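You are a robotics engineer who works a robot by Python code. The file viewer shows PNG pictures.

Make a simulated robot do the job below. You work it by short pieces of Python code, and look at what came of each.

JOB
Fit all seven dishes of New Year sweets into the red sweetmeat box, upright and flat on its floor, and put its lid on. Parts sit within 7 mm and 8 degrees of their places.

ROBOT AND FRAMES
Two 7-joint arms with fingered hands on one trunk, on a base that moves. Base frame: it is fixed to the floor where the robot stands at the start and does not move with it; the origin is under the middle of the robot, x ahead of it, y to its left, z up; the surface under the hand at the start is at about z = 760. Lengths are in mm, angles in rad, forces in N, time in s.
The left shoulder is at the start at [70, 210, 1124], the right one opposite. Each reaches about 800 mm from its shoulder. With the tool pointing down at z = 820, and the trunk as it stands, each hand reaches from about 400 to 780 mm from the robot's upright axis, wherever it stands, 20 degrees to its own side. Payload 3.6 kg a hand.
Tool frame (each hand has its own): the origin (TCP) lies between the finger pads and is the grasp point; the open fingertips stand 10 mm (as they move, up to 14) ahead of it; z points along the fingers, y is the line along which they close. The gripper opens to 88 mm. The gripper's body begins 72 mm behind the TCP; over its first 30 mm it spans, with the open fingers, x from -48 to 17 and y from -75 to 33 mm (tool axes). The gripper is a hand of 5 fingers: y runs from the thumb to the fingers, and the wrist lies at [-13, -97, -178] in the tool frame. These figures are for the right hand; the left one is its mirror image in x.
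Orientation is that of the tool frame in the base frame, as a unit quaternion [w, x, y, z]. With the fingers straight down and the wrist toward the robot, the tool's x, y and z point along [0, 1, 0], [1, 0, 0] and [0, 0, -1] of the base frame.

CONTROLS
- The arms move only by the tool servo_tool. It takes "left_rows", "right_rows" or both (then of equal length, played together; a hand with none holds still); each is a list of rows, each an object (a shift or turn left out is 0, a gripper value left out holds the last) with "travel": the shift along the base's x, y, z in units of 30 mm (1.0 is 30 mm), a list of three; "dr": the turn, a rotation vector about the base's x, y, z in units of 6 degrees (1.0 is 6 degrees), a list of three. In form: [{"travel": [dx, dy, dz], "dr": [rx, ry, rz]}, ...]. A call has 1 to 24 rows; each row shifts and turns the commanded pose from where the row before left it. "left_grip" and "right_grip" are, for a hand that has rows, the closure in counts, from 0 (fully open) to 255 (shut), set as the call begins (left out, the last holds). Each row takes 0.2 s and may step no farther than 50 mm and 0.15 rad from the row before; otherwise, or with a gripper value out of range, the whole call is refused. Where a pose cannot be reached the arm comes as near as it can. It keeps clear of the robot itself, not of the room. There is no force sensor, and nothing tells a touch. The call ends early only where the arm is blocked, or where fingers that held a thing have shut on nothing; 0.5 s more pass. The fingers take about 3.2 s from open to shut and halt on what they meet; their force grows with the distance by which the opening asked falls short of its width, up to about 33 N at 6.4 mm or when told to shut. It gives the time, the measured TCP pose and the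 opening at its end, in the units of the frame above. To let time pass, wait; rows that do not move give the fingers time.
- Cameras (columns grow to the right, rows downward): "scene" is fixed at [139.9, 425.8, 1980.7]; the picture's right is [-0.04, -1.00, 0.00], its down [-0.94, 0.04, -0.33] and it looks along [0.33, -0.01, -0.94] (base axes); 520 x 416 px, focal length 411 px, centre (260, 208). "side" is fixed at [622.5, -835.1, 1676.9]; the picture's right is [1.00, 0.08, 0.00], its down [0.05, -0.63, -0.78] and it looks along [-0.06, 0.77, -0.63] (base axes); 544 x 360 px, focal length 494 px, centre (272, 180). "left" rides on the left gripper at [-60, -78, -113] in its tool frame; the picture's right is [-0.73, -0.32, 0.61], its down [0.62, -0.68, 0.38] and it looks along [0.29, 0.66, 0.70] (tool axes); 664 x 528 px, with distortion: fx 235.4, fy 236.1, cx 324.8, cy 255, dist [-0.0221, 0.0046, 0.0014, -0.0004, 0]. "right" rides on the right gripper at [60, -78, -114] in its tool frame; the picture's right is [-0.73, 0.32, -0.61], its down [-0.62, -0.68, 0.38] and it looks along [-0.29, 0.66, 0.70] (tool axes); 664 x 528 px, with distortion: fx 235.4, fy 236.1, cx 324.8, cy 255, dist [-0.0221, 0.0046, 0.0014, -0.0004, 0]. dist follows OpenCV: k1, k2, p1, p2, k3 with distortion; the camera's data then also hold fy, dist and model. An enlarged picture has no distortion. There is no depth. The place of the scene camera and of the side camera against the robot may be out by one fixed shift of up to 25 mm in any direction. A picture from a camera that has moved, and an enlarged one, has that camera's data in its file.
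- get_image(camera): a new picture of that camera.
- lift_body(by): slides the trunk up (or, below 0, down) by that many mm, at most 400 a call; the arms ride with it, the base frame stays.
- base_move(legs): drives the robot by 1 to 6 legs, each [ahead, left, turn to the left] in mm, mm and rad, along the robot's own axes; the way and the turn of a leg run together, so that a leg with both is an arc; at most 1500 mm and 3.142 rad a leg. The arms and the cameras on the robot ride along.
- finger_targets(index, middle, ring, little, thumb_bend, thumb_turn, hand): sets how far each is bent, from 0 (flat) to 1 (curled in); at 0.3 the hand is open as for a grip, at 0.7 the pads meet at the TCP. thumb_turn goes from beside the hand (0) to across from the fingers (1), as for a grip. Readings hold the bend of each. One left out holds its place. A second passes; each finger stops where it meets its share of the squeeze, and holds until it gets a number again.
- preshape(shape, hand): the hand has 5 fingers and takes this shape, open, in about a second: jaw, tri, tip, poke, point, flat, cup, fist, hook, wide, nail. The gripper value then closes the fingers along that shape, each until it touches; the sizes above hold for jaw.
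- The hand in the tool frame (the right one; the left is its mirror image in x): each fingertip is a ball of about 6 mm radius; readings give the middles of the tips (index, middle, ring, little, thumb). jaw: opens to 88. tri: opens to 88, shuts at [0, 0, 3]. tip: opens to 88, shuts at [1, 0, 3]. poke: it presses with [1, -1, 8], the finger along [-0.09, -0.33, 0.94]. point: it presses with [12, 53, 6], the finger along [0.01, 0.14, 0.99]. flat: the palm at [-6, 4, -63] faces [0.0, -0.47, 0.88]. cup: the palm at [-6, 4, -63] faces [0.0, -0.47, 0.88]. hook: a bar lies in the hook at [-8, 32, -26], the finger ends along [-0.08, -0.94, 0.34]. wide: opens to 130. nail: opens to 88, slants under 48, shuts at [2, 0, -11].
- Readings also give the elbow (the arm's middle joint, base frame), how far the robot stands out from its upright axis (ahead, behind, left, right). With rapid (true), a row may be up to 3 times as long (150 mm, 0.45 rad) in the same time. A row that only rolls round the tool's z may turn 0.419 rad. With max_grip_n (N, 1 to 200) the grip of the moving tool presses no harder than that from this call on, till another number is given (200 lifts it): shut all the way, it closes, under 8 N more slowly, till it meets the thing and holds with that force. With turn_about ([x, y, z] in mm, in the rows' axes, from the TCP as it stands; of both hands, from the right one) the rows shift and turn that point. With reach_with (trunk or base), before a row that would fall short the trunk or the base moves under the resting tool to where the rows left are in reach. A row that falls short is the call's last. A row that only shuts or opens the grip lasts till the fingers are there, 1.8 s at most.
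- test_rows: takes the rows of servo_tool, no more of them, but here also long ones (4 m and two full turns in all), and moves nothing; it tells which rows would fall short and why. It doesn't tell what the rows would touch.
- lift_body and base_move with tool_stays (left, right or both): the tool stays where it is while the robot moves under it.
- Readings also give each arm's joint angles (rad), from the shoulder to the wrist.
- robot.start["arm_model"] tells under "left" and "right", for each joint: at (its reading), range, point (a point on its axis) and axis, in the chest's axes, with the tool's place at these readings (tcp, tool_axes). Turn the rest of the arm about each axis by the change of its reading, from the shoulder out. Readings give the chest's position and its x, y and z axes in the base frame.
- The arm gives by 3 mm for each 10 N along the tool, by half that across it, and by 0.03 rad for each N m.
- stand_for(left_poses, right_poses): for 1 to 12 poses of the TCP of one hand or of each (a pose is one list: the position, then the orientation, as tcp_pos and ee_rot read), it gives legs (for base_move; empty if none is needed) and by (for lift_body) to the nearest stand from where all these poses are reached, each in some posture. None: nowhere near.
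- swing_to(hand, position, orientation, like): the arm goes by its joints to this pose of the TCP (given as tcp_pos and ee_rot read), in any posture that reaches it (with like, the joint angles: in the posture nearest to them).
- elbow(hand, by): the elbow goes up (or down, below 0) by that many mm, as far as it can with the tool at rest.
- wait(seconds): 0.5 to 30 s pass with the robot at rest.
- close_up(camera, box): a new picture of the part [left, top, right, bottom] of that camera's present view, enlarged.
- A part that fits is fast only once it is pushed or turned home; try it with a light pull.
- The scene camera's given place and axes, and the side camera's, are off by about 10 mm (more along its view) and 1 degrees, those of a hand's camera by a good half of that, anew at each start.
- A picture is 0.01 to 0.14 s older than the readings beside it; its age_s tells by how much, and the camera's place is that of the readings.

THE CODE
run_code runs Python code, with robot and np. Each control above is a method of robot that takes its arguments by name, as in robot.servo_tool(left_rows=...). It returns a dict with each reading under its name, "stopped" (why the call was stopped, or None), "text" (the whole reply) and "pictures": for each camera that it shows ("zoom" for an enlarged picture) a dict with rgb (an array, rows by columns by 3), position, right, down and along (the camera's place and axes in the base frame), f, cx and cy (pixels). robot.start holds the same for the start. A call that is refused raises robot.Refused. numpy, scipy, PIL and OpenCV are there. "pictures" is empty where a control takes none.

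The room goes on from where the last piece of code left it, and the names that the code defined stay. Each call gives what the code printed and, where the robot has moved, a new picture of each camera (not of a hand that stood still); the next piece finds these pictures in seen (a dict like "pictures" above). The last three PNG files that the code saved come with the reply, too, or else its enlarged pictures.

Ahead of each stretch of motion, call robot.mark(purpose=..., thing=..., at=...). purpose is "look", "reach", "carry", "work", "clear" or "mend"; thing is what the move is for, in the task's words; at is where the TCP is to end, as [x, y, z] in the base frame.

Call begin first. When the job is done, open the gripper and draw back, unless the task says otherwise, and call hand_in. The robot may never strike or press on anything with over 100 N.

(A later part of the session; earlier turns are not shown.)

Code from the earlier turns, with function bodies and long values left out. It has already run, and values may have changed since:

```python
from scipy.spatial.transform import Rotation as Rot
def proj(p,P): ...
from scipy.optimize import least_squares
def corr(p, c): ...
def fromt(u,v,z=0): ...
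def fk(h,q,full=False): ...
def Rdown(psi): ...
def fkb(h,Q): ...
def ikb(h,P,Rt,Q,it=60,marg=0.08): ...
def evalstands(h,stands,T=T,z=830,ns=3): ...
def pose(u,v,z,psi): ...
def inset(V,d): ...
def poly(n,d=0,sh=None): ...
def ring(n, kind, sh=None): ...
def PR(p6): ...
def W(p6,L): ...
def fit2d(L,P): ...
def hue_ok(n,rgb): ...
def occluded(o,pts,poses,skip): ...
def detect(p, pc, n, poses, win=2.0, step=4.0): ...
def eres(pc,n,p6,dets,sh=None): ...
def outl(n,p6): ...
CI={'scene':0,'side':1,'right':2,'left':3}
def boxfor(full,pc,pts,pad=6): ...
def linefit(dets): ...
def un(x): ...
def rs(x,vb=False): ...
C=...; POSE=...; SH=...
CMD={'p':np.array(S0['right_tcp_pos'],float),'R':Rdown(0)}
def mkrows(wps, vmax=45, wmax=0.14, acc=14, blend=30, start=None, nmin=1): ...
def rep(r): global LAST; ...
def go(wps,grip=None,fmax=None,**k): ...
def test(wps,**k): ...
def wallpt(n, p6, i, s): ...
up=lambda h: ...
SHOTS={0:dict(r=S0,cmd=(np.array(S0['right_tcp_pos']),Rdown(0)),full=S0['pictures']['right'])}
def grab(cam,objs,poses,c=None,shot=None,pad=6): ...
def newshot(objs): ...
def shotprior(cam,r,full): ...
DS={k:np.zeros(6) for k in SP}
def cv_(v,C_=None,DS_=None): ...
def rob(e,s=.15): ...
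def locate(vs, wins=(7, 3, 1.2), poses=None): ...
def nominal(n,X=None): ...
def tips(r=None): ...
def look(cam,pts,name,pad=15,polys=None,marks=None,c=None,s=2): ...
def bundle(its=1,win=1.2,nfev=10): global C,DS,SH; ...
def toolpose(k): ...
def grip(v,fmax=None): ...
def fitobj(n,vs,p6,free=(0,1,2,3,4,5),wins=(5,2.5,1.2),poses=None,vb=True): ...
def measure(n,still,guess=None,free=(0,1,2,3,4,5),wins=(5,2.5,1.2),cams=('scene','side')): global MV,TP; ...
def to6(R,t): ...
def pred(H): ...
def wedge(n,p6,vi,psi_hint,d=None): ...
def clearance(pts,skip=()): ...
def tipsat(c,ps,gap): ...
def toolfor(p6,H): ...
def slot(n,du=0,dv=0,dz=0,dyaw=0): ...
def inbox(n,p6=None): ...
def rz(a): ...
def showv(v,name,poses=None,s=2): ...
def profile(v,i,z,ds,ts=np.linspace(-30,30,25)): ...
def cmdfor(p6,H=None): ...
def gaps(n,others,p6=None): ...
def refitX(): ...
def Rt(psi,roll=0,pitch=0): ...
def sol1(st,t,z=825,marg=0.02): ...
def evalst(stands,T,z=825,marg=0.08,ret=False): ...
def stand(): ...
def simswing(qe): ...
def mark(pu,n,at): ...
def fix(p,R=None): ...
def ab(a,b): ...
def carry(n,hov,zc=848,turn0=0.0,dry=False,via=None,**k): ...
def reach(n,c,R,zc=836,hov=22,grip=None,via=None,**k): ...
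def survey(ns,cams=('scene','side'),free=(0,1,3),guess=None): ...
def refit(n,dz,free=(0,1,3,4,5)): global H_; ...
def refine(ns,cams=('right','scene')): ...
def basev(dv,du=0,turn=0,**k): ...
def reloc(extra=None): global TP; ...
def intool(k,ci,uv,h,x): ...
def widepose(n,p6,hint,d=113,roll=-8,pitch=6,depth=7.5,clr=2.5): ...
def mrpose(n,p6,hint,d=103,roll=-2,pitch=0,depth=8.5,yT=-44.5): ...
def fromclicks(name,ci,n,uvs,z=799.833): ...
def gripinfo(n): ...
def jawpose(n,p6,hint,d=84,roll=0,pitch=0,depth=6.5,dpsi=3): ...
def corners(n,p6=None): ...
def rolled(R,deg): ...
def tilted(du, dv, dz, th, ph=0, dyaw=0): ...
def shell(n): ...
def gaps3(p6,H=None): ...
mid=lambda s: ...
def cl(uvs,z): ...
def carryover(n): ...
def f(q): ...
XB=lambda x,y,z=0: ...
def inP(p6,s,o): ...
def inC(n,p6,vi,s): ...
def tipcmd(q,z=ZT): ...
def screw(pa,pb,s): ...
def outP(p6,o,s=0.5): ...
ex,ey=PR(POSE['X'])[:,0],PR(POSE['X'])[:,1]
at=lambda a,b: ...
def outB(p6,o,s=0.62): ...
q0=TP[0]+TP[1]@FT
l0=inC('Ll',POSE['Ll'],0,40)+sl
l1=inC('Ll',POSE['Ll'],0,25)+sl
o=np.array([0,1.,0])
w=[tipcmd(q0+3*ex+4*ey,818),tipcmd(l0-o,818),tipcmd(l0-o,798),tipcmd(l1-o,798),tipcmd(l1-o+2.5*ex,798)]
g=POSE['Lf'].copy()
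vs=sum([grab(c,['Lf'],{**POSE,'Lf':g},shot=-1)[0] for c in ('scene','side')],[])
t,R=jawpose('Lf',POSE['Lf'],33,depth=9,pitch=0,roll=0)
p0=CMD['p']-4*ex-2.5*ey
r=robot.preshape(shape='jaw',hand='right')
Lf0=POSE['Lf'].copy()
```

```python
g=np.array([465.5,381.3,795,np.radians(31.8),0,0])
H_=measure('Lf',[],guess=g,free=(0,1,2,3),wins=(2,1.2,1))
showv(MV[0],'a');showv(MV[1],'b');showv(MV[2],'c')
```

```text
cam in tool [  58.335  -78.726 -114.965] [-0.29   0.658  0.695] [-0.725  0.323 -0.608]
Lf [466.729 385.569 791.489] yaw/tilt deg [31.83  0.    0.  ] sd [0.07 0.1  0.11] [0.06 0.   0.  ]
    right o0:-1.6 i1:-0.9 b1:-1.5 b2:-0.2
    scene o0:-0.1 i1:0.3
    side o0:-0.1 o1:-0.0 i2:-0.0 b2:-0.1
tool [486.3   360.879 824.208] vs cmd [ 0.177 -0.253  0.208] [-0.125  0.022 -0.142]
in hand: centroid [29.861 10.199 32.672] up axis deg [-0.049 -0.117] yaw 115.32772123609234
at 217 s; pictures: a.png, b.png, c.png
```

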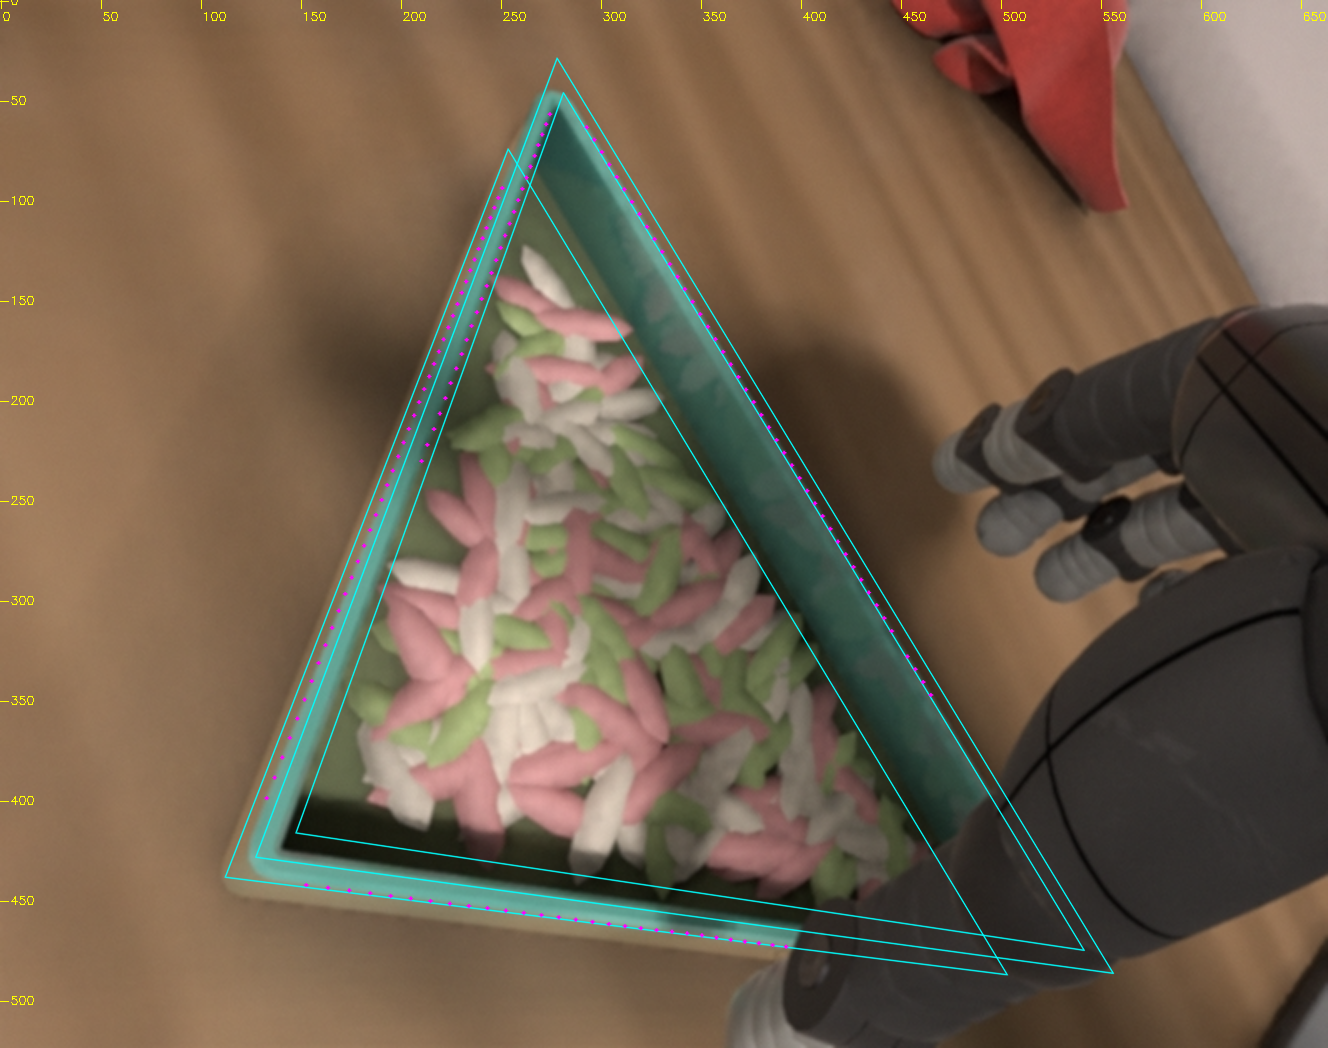

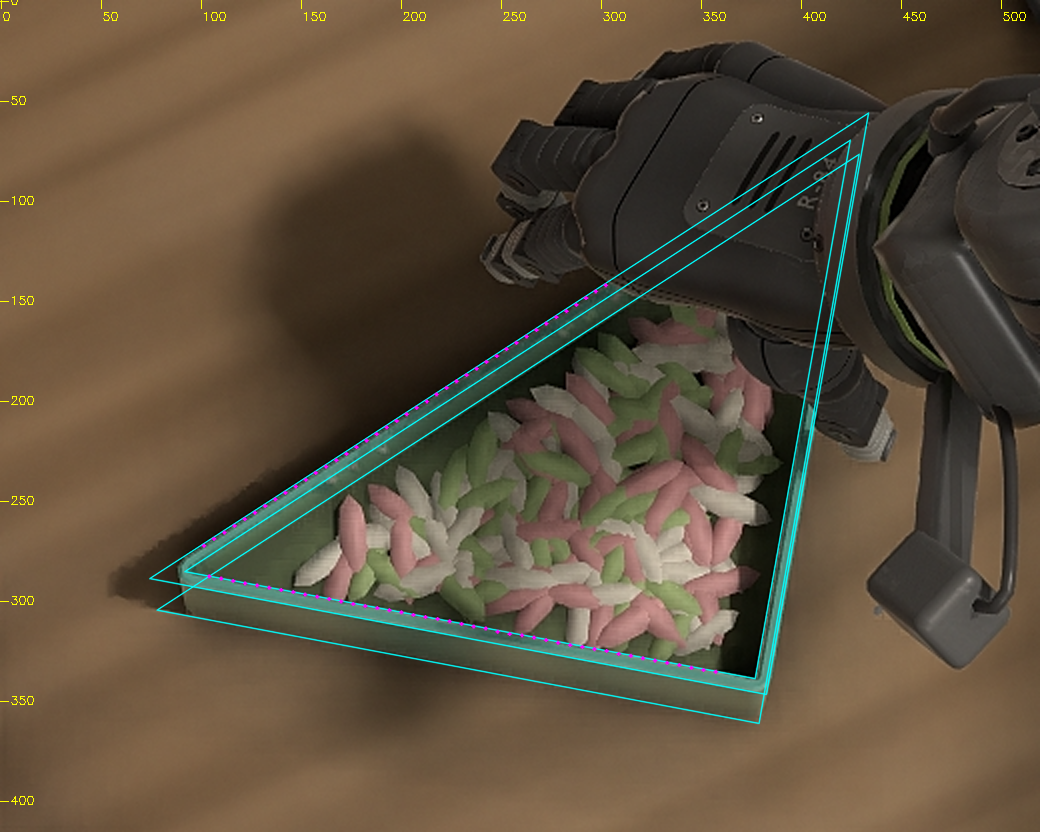

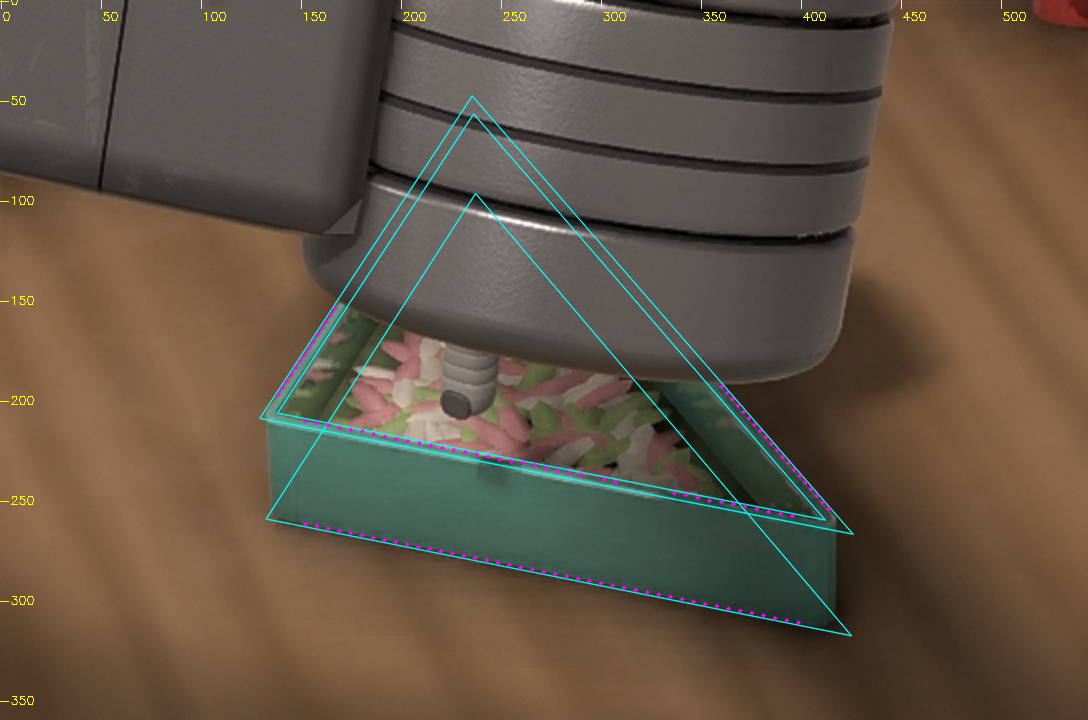

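```python
POSE['Lf']=Lf0.copy()
def reloc2(off,wins=(2,1.2,1),still=True):
    global TP
    k=len(SHOTS)-1;DS[('right',k)]=np.r_[shotprior('right',LAST,SHOTS[k]['full'])+off,0,0,0]
    locate([MV[0]]+(SHOTS[k]['views'] if still else []),wins=wins);TP=toolpose(k);print('tool',TP[0],TP[0]-CMD['p'],np.degrees(Rot.from_matrix(TP[1]@CMD['R'].T).as_rotvec()))
reloc2(np.array([1,3,0]))
showv(MV[0],'a')
```

```text
('right', 74) [ 1.757 -0.318 -0.974  0.002 -0.001 -0.001] 3 0.4
tool [487.127 360.032 826.529] [ 1.004 -1.099  2.529] [-0.073  0.06   0.005]
at 217 s; pictures: a.png
```

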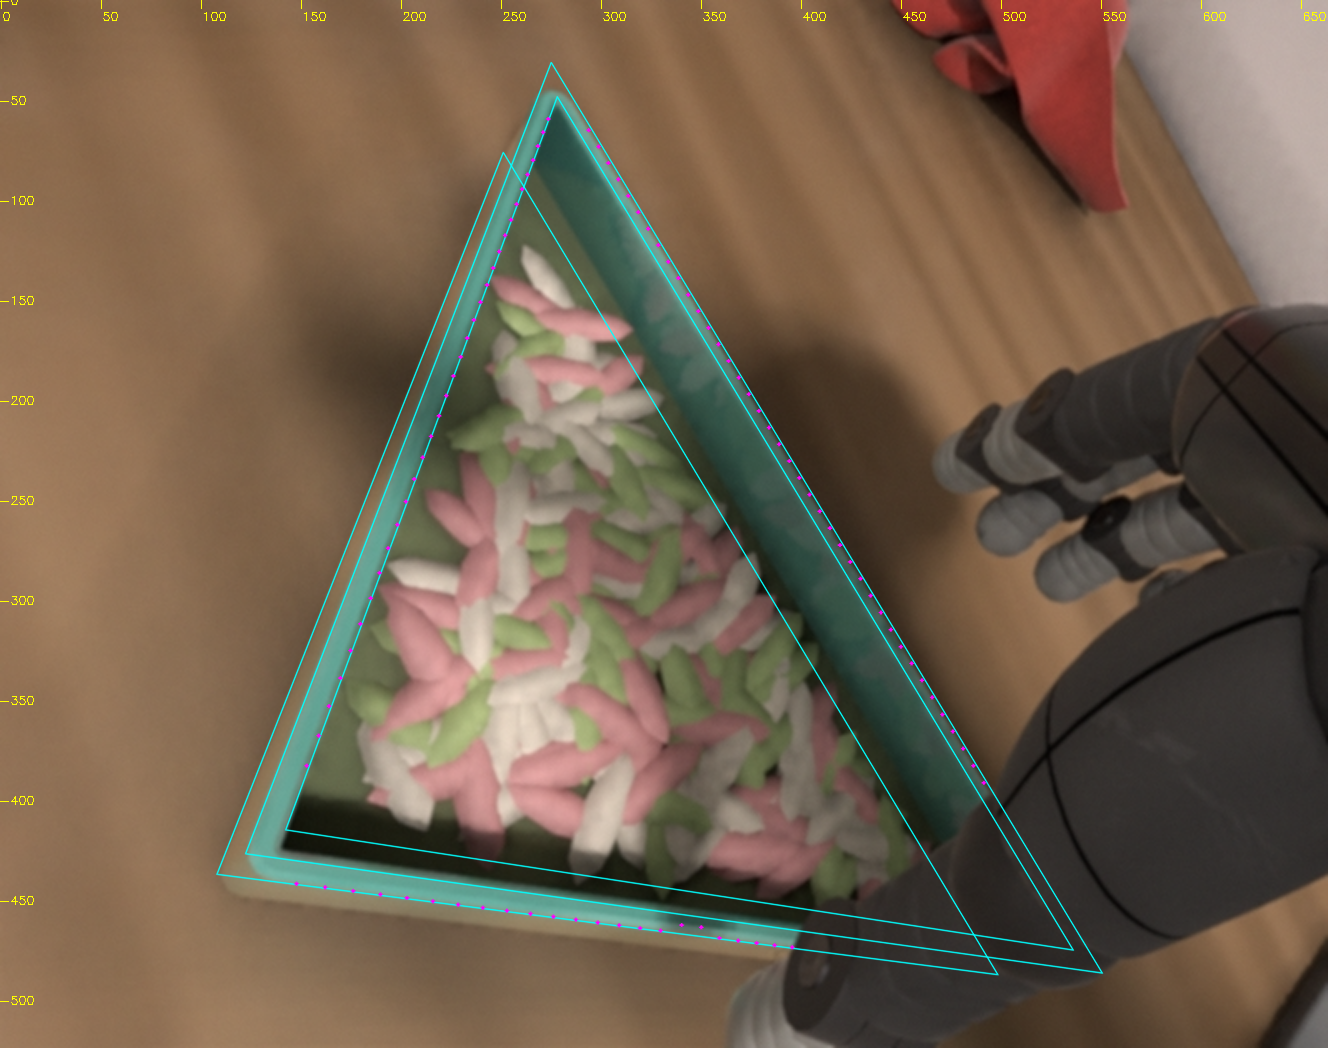

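```python
k=len(SHOTS)-1;v=MV[0];V=W(POSE['Lf'],np.c_[poly('Lf',SH['w']),np.zeros(3)]);sp=shotprior('right',LAST,SHOTS[k]['full'])
def f(d):
    uv=proj(corr(v['p'],C[CI['right']]+np.r_[sp+d,0,0,0]),V)
    e=uv[0]-uv[2];e/=np.linalg.norm(e);q=np.array([790,919])/2-uv[2]
    return np.r_[(uv[1:]-np.array([(557,99),(281,850)])/2).ravel(),e[0]*q[1]-e[1]*q[0],d/10]
s=least_squares(f,np.zeros(3));print(s.x,s.fun)
reloc2(s.x,wins=(1.2,1,1))
showv(MV[0],'a')
```

```text
[ 1.297 -1.358  0.746] [-0.329 -0.124  0.297 -0.563 -0.834  0.13  -0.136  0.075]
('right', 74) [ 0.557 -1.374  2.341  0.003 -0.001 -0.001] 3 1.0
tool [488.019 362.614 823.948] [ 1.896  1.483 -0.052] [-0.019  0.043  0.047]
at 217 s; pictures: a.png
```

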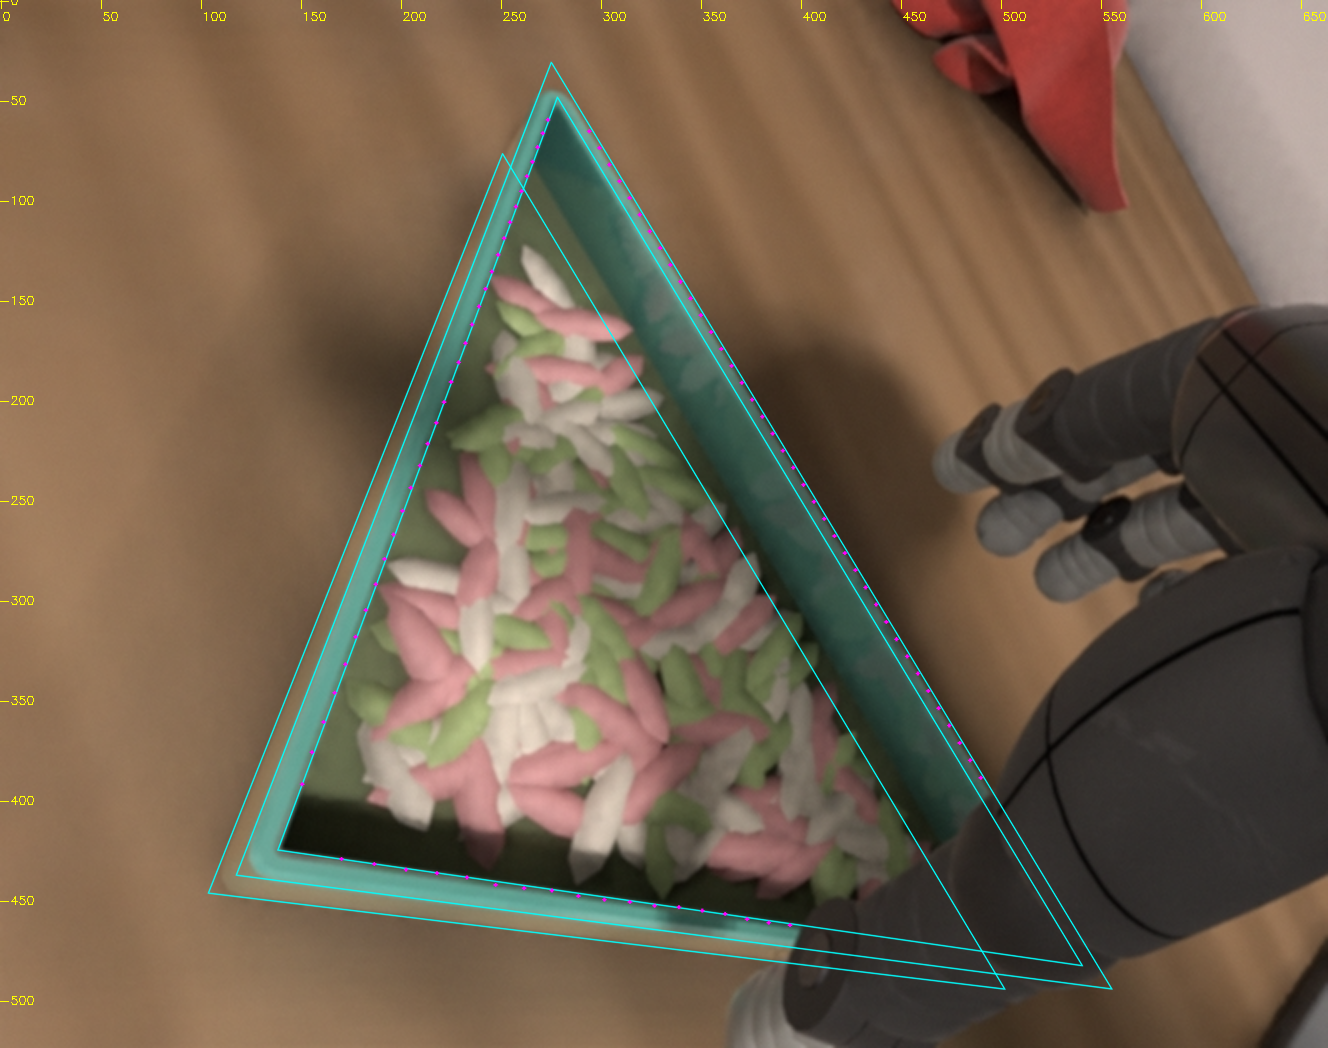

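```python
t,R=jawpose('Lf',POSE['Lf'],33,depth=8.8,pitch=0.5,roll=0,d=85)
t=t+1.0*R[:,1]
OFF=TP[0]-CMD['p']
go([fix(t+up(20),R),fix(t,R)],grip=0,vmax=14,acc=7,blend=5)
grip(255,fmax=30)
H_=measure('Lf',[],wins=(3,1.5,1.2))
reloc2(OFF*0.7,wins=(1.5,1.2,1))
H_=(TP[1].T@PR(POSE['Lf']),TP[1].T@(POSE['Lf'][:3]-TP[0]));print(H_[1])
gripinfo('Lf')
showv(MV[0],'a')
```

```text
t 218.6 stopped None tcp [485.4 360.1 783.7] err [ 1.445 -0.973  0.707] rot err deg [ 0.259 -0.305 -0.139]
 gap 87.8 [0.3, 0.3, 0.3, 0.34, 0.3, 0.97] [[4.6, 50.2, 2.2], [-8.2, 50.1, 2.7], [-22.7, 50.0, 0.6], [-35.2, 45.5, -14.7], [-0.2, -51.7, 1.6]]
 q [1.08, 1.497, -1.665, 2.173, 0.463, -0.894, 1.424] elbow [531.8, 29.3, 1098.2] base [8.6, 78.2, 1.257] chest [7.7, 80.6, 1123.2]
t 220.6 stopped None tcp [485.2 359.9 783. ] err [ 1.245 -1.173  0.007] rot err deg [ 0.039 -0.241 -0.139]
 gap 54.4 [0.34, 0.42, 0.43, 0.43, 0.5, 0.99] [[5.1, 44.7, 2.8], [-8.3, 37.1, 2.9], [-23.5, 35.9, -0.3], [-35.6, 36.9, -11.3], [-0.3, -35.7, 2.4]]
 q [1.082, 1.497, -1.663, 2.175, 0.469, -0.897, 1.419] elbow [531.8, 29.3, 1098.2] base [8.6, 78.2, 1.257] chest [7.6, 80.0, 1123.1]
cam in tool [  59.969  -77.017 -113.82 ] [-0.288  0.658  0.696] [-0.726  0.323 -0.607]
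Lf [466.426 385.588 791.966] yaw/tilt deg [32.04 -1.03 -0.25] sd [0.1  0.14 0.13] [0.15 0.15 0.2 ]
    right o0:-0.9 i1:-0.6 i2:-0.1
    scene o0:1.2 i1:0.2
    side o0:0.4 o1:-0.1 i2:-0.4 b2:-0.6
tool [485.051 360.551 782.879] vs cmd [ 1.096 -0.522 -0.114] [ 0.199 -0.166 -0.104]
in hand: centroid [29.219 10.9   -9.155] up axis deg [0.711 0.529] yaw 115.11265567182262
('right', 75) [ 0.645 -0.027 -0.017 -0.002  0.    -0.005] 3 4.8
tool [485.726 360.493 783.256] [ 1.771 -0.58   0.263] [-0.061 -0.292  0.049]
[29.75  10.639 -8.934]
along bisector [90.9 77.2 61.9 49.8 81.7] depth [11.7 12.   8.9 -2.  11.9] [('Lf', -0.7), ('Lf', -1.8), ('Lf', 3.6), ('Lf', 9.7), ('Lf', -3.3)]
at 221 s; pictures: scene, right, side, a.png
```

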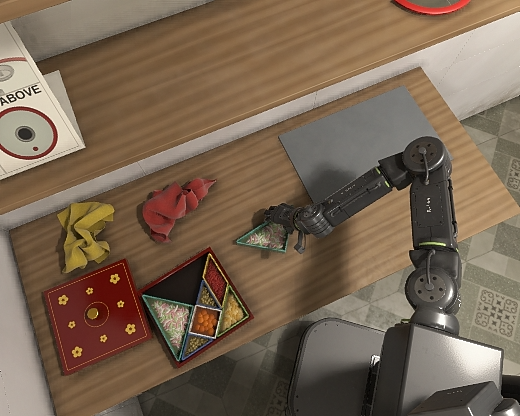

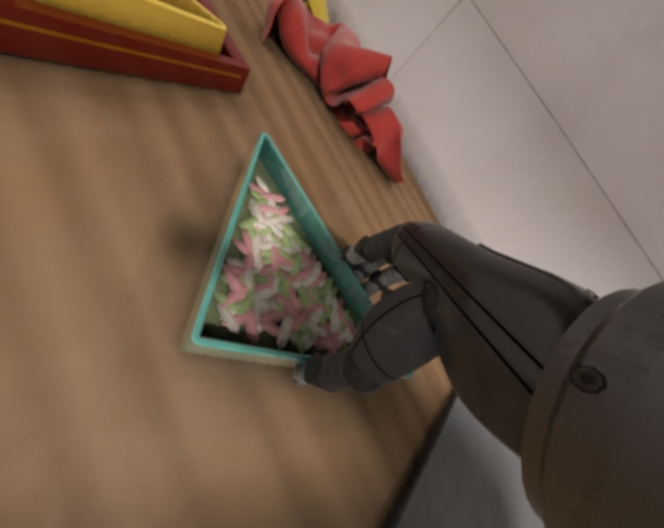

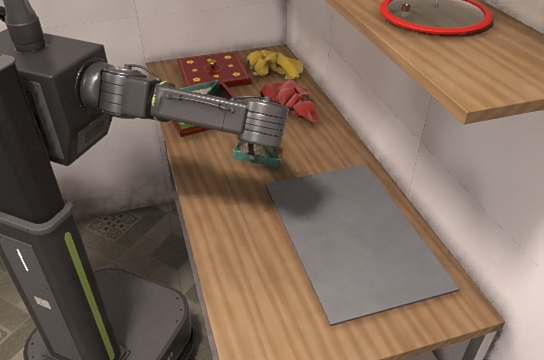

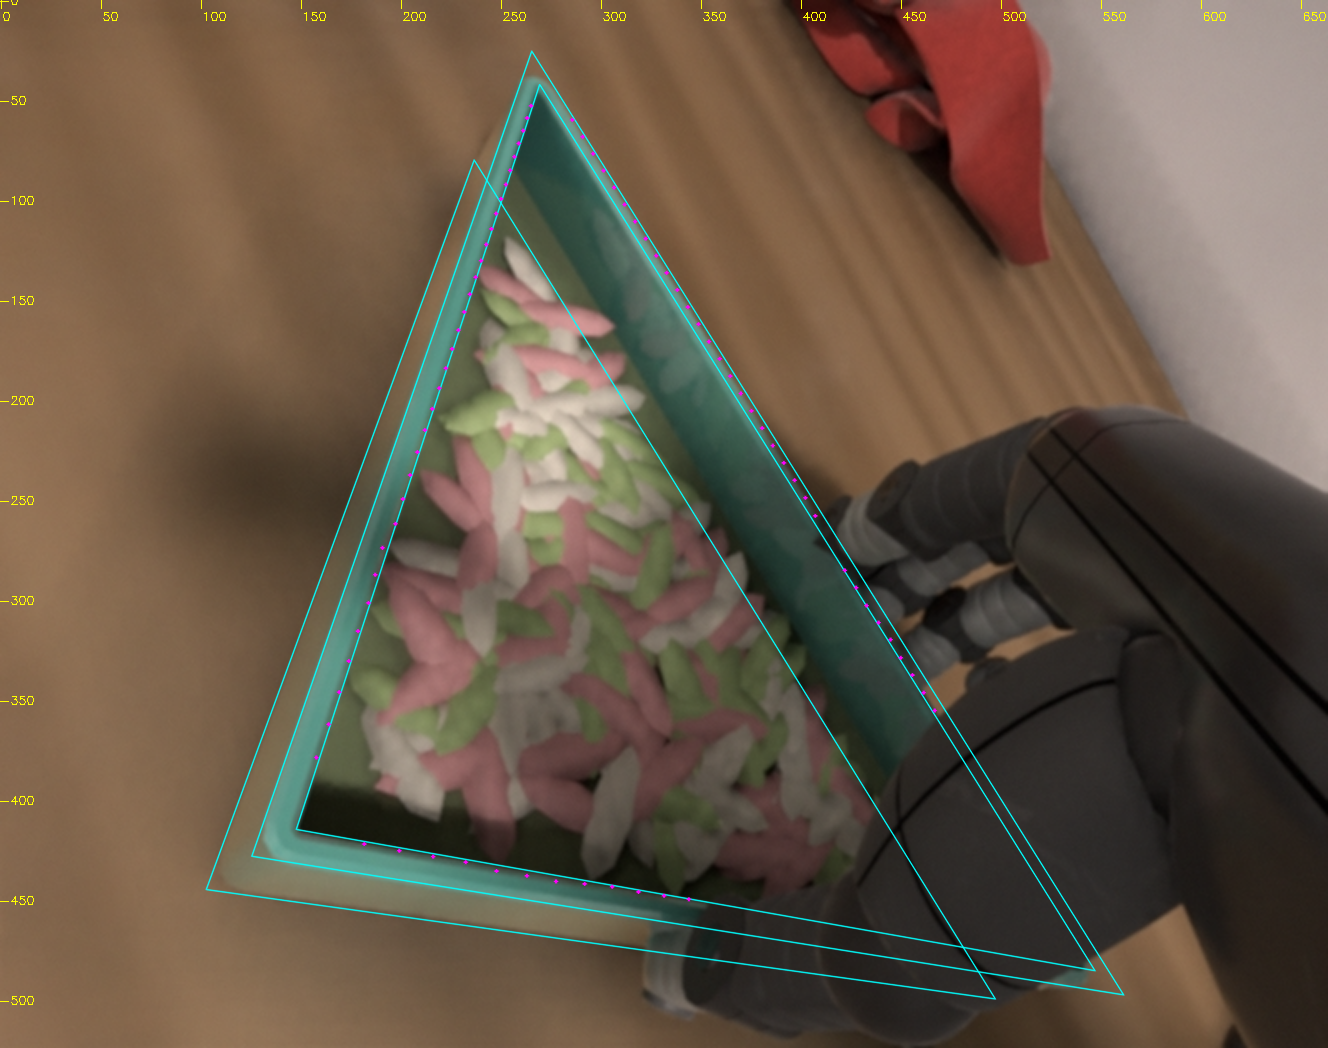

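```python
mark('carry','Lf',toolfor(tilted(-2.3,0,0,10,2.5),H_)[0])
Hg=H_;pg3,Rg3=CMD['p'].copy(),CMD['R'].copy()
go([(CMD['p']+up(26),rolled(CMD['R'],6))],vmax=7,acc=3.5,wmax=.03)
def drooped(H,deg):
    Rq=Rot.from_rotvec([0,-np.radians(deg),0]).as_matrix();c=np.array([0,0,3.]);return Rq@H[0],Rq@(H[1]-c)+c
def inhand_guess(H):
    # try droop angles, keep the one whose outline matches most edges in the hand camera
    best=None
    for dg in range(-4,24,2):
        g=pred(drooped(H,dg));g[:3]+=[1,1.5,0];po={**POSE,'Lf':g}
        v=grab('right',['Lf'],po,shot=-1,pad=12)[0][0]
        det=detect(v['p'],corr(v['p'],C[CI['right']]),'Lf',po,win=3,step=3);ln=linefit(det)
        sc=sum(len(d[-1]) if hasattr(d[-1],'__len__') else 1 for d in ln)
        e=np.mean([np.abs(a).mean() for a in eres(corr(v['p'],C[CI['right']]),'Lf',g,ln)]) if ln else 9
        if best is None or len(ln)-e>best[0]: best=(len(ln)-e,dg,g)
    print('droop guess',best[:2]);return best[2]
g=pred(drooped(H_,10))
H_=measure('Lf',[],guess=g,wins=(8,5,2.5,1.2))
H_=measure('Lf',[],wins=(3,2,1.2))
gripinfo('Lf');print(corners('Lf')[:,2]-760.7)
showv(MV[0],'a')
```

```text
t 222.2 stopped None tcp [486.  362.3 808.7] err [ 2.045  1.227 -0.293] rot err deg [-0.261 -0.181  0.222]
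 gap 52.5 [0.35, 0.42, 0.43, 0.43, 0.51, 0.99] [[4.4, 44.3, 4.3], [-8.3, 37.1, 2.9], [-23.5, 35.9, -0.3], [-35.6, 36.9, -11.3], [0.2, -34.9, 2.1]]
 q [1.108, 1.578, -1.623, 2.196, 0.599, -0.796, 1.356] elbow [528.4, 8.5, 1111.0] base [8.6, 78.2, 1.257] chest [8.0, 80.7, 1123.1]
cam in tool [  60.665  -79.319 -114.859] [-0.291  0.657  0.695] [-0.727  0.321 -0.607]
Lf [466.191 388.621 814.196] yaw/tilt deg [31.94 -2.86 -2.63] sd [0.1  0.17 0.15] [0.13 0.16 0.18]
    right o0:-0.3 o1:0.7 i2:-0.7
    scene o0:0.1 i1:-0.1
    side o1:-0.1 i2:0.1 b2:-0.2
tool [485.192 361.885 809.252] vs cmd [1.237 0.812 0.259] [-0.107 -0.156  0.073]
in hand: centroid [30.781 12.208 -1.951] up axis deg [9.504 0.523] yaw 115.1469054570272
cam in tool [  60.665  -79.319 -114.859] [-0.291  0.657  0.695] [-0.727  0.321 -0.607]
Lf [466.187 388.586 814.222] yaw/tilt deg [31.93 -2.88 -2.65] sd [0.1  0.17 0.15] [0.13 0.16 0.18]
    right o0:-0.4 o1:0.7 i2:-0.6
    scene o0:0.1 i1:-0.1
    side o1:-0.1 i2:0.1 b2:-0.2
tool [485.192 361.885 809.252] vs cmd [1.237 0.812 0.259] [-0.107 -0.156  0.073]
in hand: centroid [30.768 12.177 -1.978] up axis deg [9.527 0.531] yaw 115.16024010693808
along bisector [90.5 77.4 61.9 48.2 82. ] depth [10.3 11.1 10.5  1.6  9.5] [('Lf', -2.0), ('Lf', -3.0), ('Lf', 2.5), ('Lf', 9.1), ('Lf', -2.6)]
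[30.022 15.969 21.673]
at 222 s; pictures: scene, right, side, a.png
```

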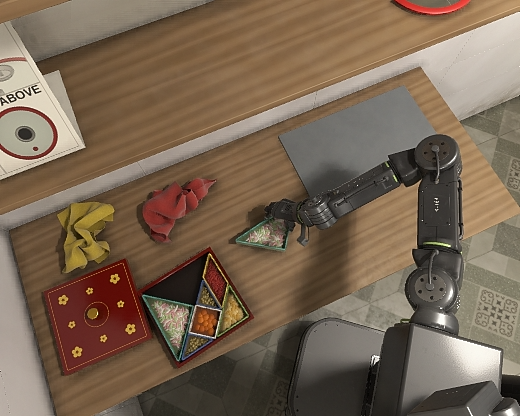

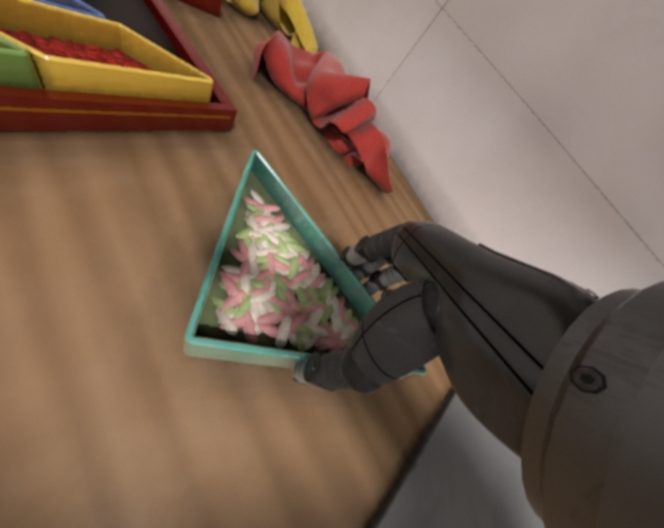

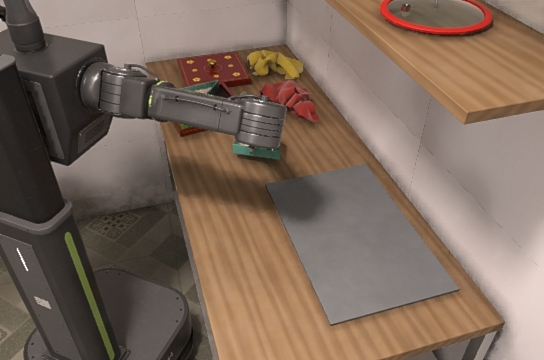

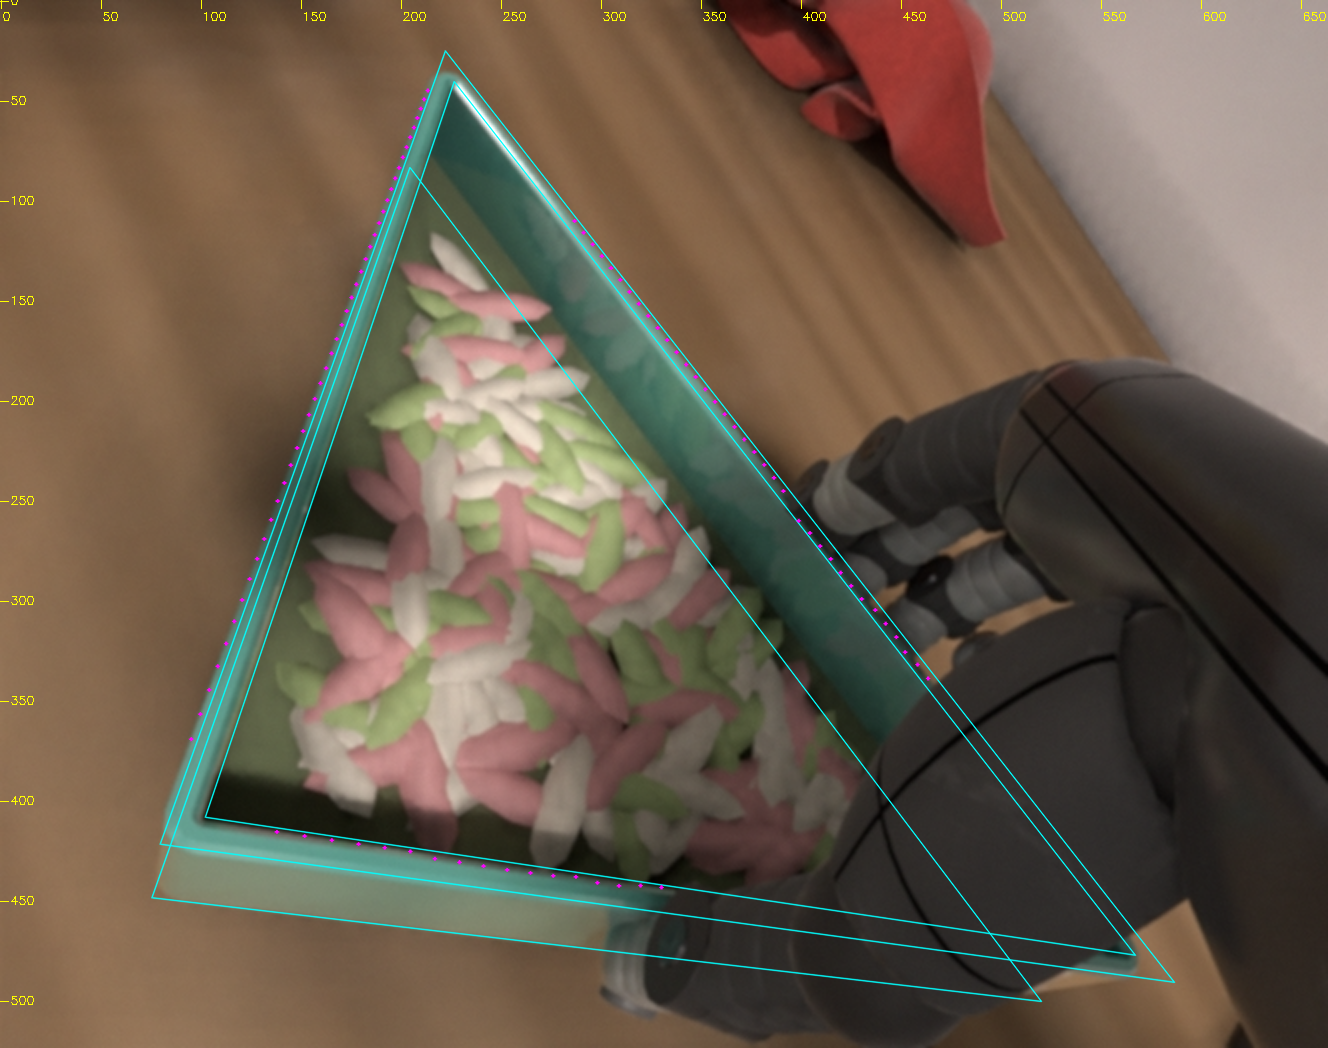

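```python
OFF=np.array([1.6,1.5,0])
def cm(p6): 
    p,R=toolfor(p6,H_);return p-OFF,R
print(inbox('Lf'))
d0=inbox('Lf')
wps=[cm(tilted(8,d0[1]+45,60,4,-2.5)),cm(tilted(18,d0[1]+130,60,6,-2.5)),cm(tilted(5,-3,56,8,-2.5))]
k=dict(blend=35,vmax=24,acc=5,wmax=.06)
rows=mkrows(wps,**k)[0];print(len(rows))
txt=robot.test_rows(right_rows=rows[:24])['text'];print(txt)
for p,R in wps: print(np.round((corners('Lf',to6(R@H_[0],p+OFF+R@H_[1]))-POSE['X'][:3])@PR(POSE['X'])).tolist())
if txt.startswith('every') and len(rows)<=24:
    go(wps,**k)
    g=pred(drooped(H_,2));g[:3]+=[1,1.5,0]
    H_=measure('Lf',['X','D','M','S','Ll'],guess=g,wins=(8,5,2.5,1.2))
    H_=measure('Lf',['X','D','M','S','Ll'],wins=(3,2,1.2))
    gripinfo('Lf');print(inbox('Lf'),corners('Lf')[:,2]-772.6)
    showv(MV[0],'a')
```

```text
[ -15.21 -293.8    10.58    1.09   -3.83   -0.8 ]
18
every row is in reach
right fingertips at the last pose, as now bent (base frame): [[374.0, 660.0, 844.0], [381.0, 646.0, 842.0], [392.0, 638.0, 842.0], [406.0, 631.0, 849.0], [334.0, 592.0, 852.0]]
[[115.0, -353.0, 38.0], [116.0, -144.0, 47.0], [11.0, -249.0, 50.0]]
[[125.0, -268.0, 38.0], [126.0, -59.0, 47.0], [21.0, -164.0, 53.0]]
[[112.0, -107.0, 34.0], [113.0, 102.0, 43.0], [9.0, -3.0, 53.0]]
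t 226.2 stopped None tcp [354.7 621.3 851. ] err [ 0.334  0.133 -0.047] rot err deg [ 0.263  0.02  -0.084]
 gap 52.6 [0.34, 0.41, 0.43, 0.43, 0.54, 1.0] [[5.3, 44.7, 4.0], [-10.6, 37.5, 2.9], [-23.5, 35.9, -0.3], [-35.6, 36.9, -11.3], [-1.9, -34.5, 2.4]]
 q [1.34, 0.733, -1.536, 1.557, 0.942, -1.021, 1.361] elbow [476.2, 254.0, 1067.8] base [8.6, 78.2, 1.257] chest [7.8, 82.3, 1122.7]
cam in tool [  59.868  -78.405 -113.631] [-0.291  0.657  0.695] [-0.723  0.324 -0.61 ]
('right', 78) [ 1.628 -1.281  1.401  0.001 -0.    -0.001] 11 23.8
Lf [336.543 650.61  853.798] yaw/tilt deg [31.27 -8.51 -0.22] sd [0.18 0.1  0.28] [0.13 0.17 0.5 ]
    right o0:-0.0 o1:0.0 i2:0.1 b2:0.0
    scene o0:0.1 i2:-0.1
    side 
tool [356.265 622.249 850.99 ] vs cmd [ 1.899  1.082 -0.057] [ 0.257 -0.135  0.054]
in hand: centroid [32.001 12.477  4.63 ] up axis deg [19.752  1.66 ] yaw 114.5385634167133
cam in tool [  59.868  -78.405 -113.631] [-0.291  0.657  0.695] [-0.723  0.324 -0.61 ]
('right', 79) [ 1.606 -1.267  1.403  0.001  0.    -0.001] 11 23.7
Lf [336.383 650.657 853.781] yaw/tilt deg [31.12 -8.63 -0.95] sd [0.11 0.09 0.28] [0.1  0.17 0.34]
    right o0:-0.1 o1:0.2 i2:0.1 b2:0.0
    scene o0:-0.1 i1:-0.0 i2:-0.0 b1:-1.1
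    side 
tool [356.257 622.254 850.982] vs cmd [ 1.892  1.087 -0.065] [ 0.261 -0.14   0.058]
in hand: centroid [32.141 12.431  4.681] up axis deg [20.38   1.374] yaw 114.55787094236665
along bisector [90.3 74.7 61.4 46.3 78.7] depth [ 8.1 12.9 14.6  8.6 11.1] [('Lf', -2.3), ('Lf', -2.4), ('Lf', 1.8), ('Lf', 9.5), ('P', -1.3)]
[ 7.71 -2.25 50.14  0.28 -7.9   3.61] [62.657 33.972 54.959]
at 226 s; pictures: scene, right, side, a.png
```

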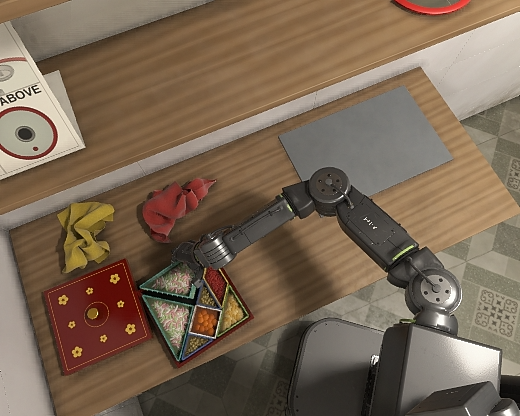

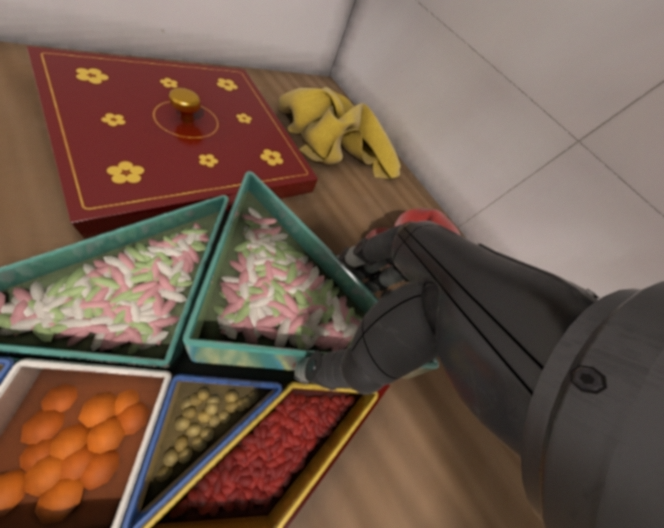

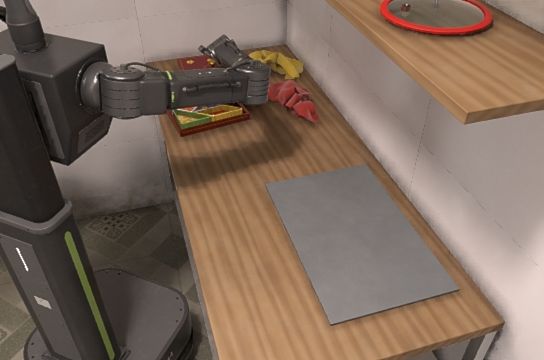

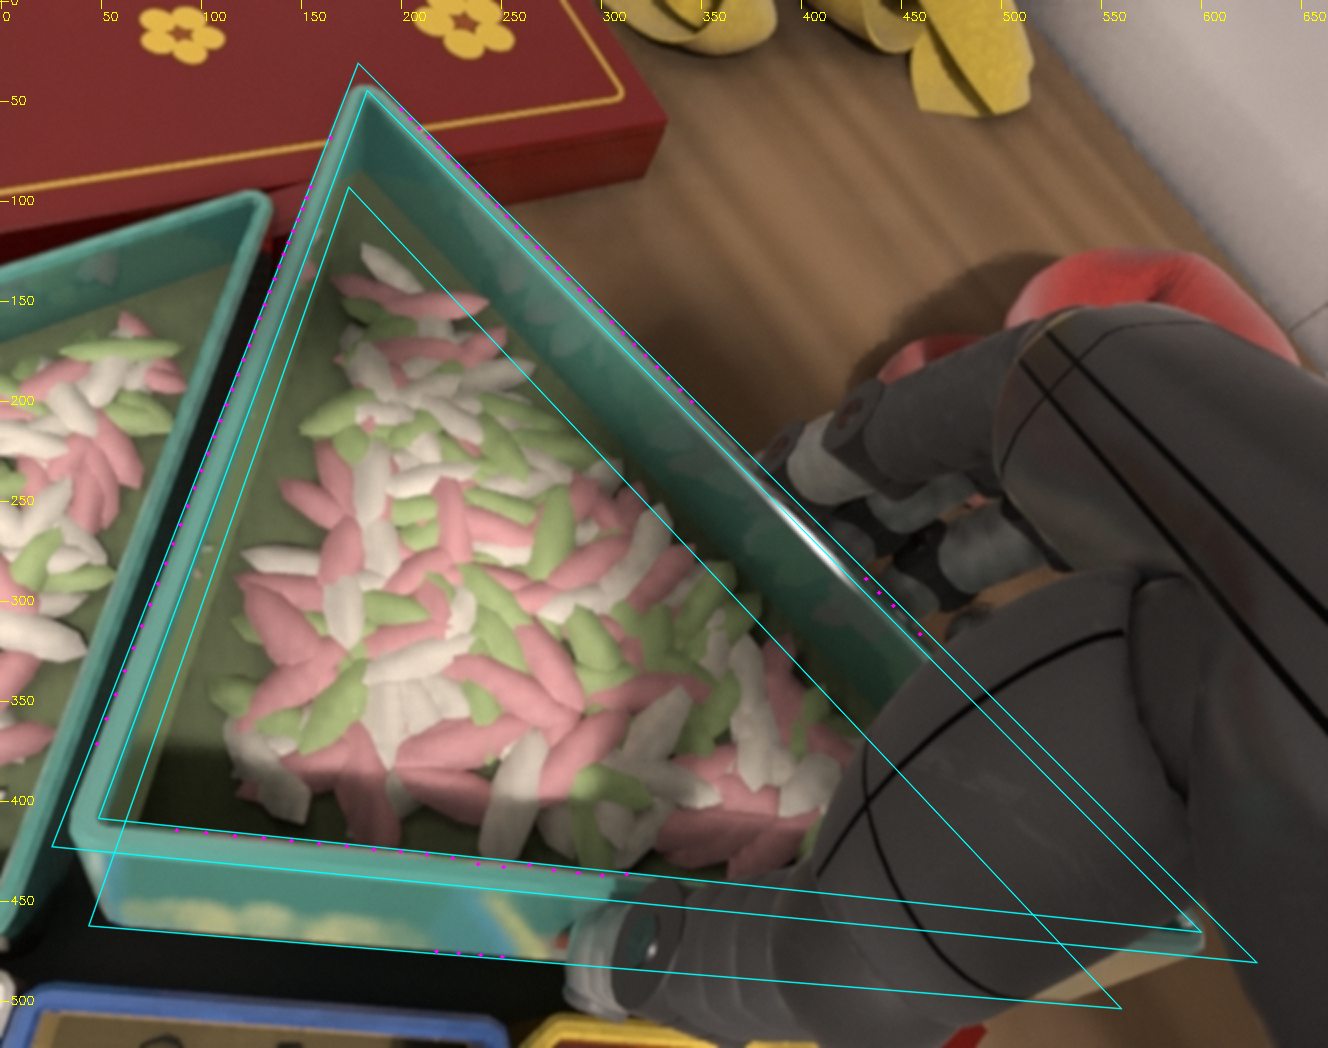

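```python
H_=measure('Lf',['X','D','M','S','Ll'],wins=(8,5,2.5,1.2))
H_=measure('Lf',['X','D','M','S','Ll'],wins=(3,2,1.2))
print(inbox('Lf'),corners('Lf')[:,2]-772.6)
ps=[tilted(-1.5,-0.5,31,7,5),tilted(-3.2,0,18,8.5,4.5),tilted(-3.4,0,6,9,4)]
for p6 in ps:
    print(gaps3(p6))
    p,R=toolfor(p6,H_);Hd=drooped(H_,4);print('   droop',gaps3(to6(R@Hd[0],p+R@Hd[1]),Hd))
w=[cmdfor(p6) for p6 in ps]
test(w,vmax=9,acc=4,blend=3,wmax=.05)
showv(MV[0],'a')
```

```text
cam in tool [  59.868  -78.405 -113.631] [-0.291  0.657  0.695] [-0.723  0.324 -0.61 ]
('right', 80) [ 1.612 -1.278  1.406  0.001 -0.    -0.001] 11 23.9
Lf [336.528 650.64  853.66 ] yaw/tilt deg [31.25 -8.5  -0.23] sd [0.18 0.1  0.27] [0.13 0.16 0.49]
    right o0:0.0 o1:-0.0 i2:0.1 b2:0.0
    scene o0:-0.0 i2:-0.0
    side 
tool [356.26  622.258 850.984] vs cmd [ 1.894  1.091 -0.064] [ 0.258 -0.139  0.058]
in hand: centroid [31.985 12.504  4.758] up axis deg [19.752  1.655] yaw 114.56422634814716
cam in tool [  59.868  -78.405 -113.631] [-0.291  0.657  0.695] [-0.723  0.324 -0.61 ]
('right', 81) [ 1.594 -1.268  1.396  0.001  0.    -0.001] 11 23.5
Lf [336.386 650.657 853.794] yaw/tilt deg [31.14 -8.62 -0.92] sd [0.11 0.09 0.28] [0.1  0.16 0.33]
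    right o0:-0.1 o1:0.1 i2:0.1 b2:0.0
    scene o0:-0.1 i1:-0.0 i2:-0.0 b1:-1.2
    side 
tool [356.253 622.256 850.989] vs cmd [ 1.887  1.089 -0.058] [ 0.262 -0.145  0.058]
in hand: centroid [32.136 12.433  4.673] up axis deg [20.35   1.379] yaw 114.54752442196673
[ 7.71 -2.25 50.15  0.29 -7.87  3.63] [62.609 34.023 54.99 ]
({'floor': 31.2, 'fing': 39.4, 'thumb': 34.8}, array([ 47.5, -47.4,  58.7]))
   droop ({'floor': 23.8, 'Ll': 5.5, 'S': 110.7, 'Bi': 111.5, 'P': 126.8, 'fing': 39.4, 'thumb': 34.8}, array([ 47.5, -47.4,  58.7]))
({'floor': 18.2, 'Ll': 2.6, 'S': 74.4, 'Bi': 62.1, 'P': 39.0, 'fing': 24.9, 'thumb': 22.1}, array([ 46.6, -47.2,  46. ]))
   droop ({'floor': 10.8, 'far': 4.4, 'left': 8.9, 'right': 199.4, 'Ll': 3.8, 'S': 43.8, 'Bi': 44.7, 'P': 53.5, 'fing': 24.9, 'thumb': 22.1}, array([ 46.6, -47.2,  46. ]))
({'floor': 6.2, 'far': 3.7, 'left': 6.4, 'right': 117.5, 'Ll': 2.5, 'S': 6.0, 'Bi': 5.2, 'P': 3.5, 'fing': 11.6, 'thumb': 9.3}, array([ 46.6, -47.5,  33.2]))
   droop ({'floor': -1.2, 'far': 3.1, 'left': 7.3, 'right': 105.6, 'Ll': 3.7, 'S': 5.7, 'Bi': 4.5, 'P': 3.5, 'fing': 11.6, 'thumb': 9.3}, array([ 46.6, -47.5,  33.2]))
7 rows: every row is in reach
right fingertips at the last pose, as now bent (base frame): [[366.0, 662.0, 808.0], [374.0, 648.0, 805.0], [384.0, 639.0, 803.0], [398.0, 631.0, 808.0], [328.0, 594.0, 819.0]]
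at 226 s; pictures: scene, side, a.png
```

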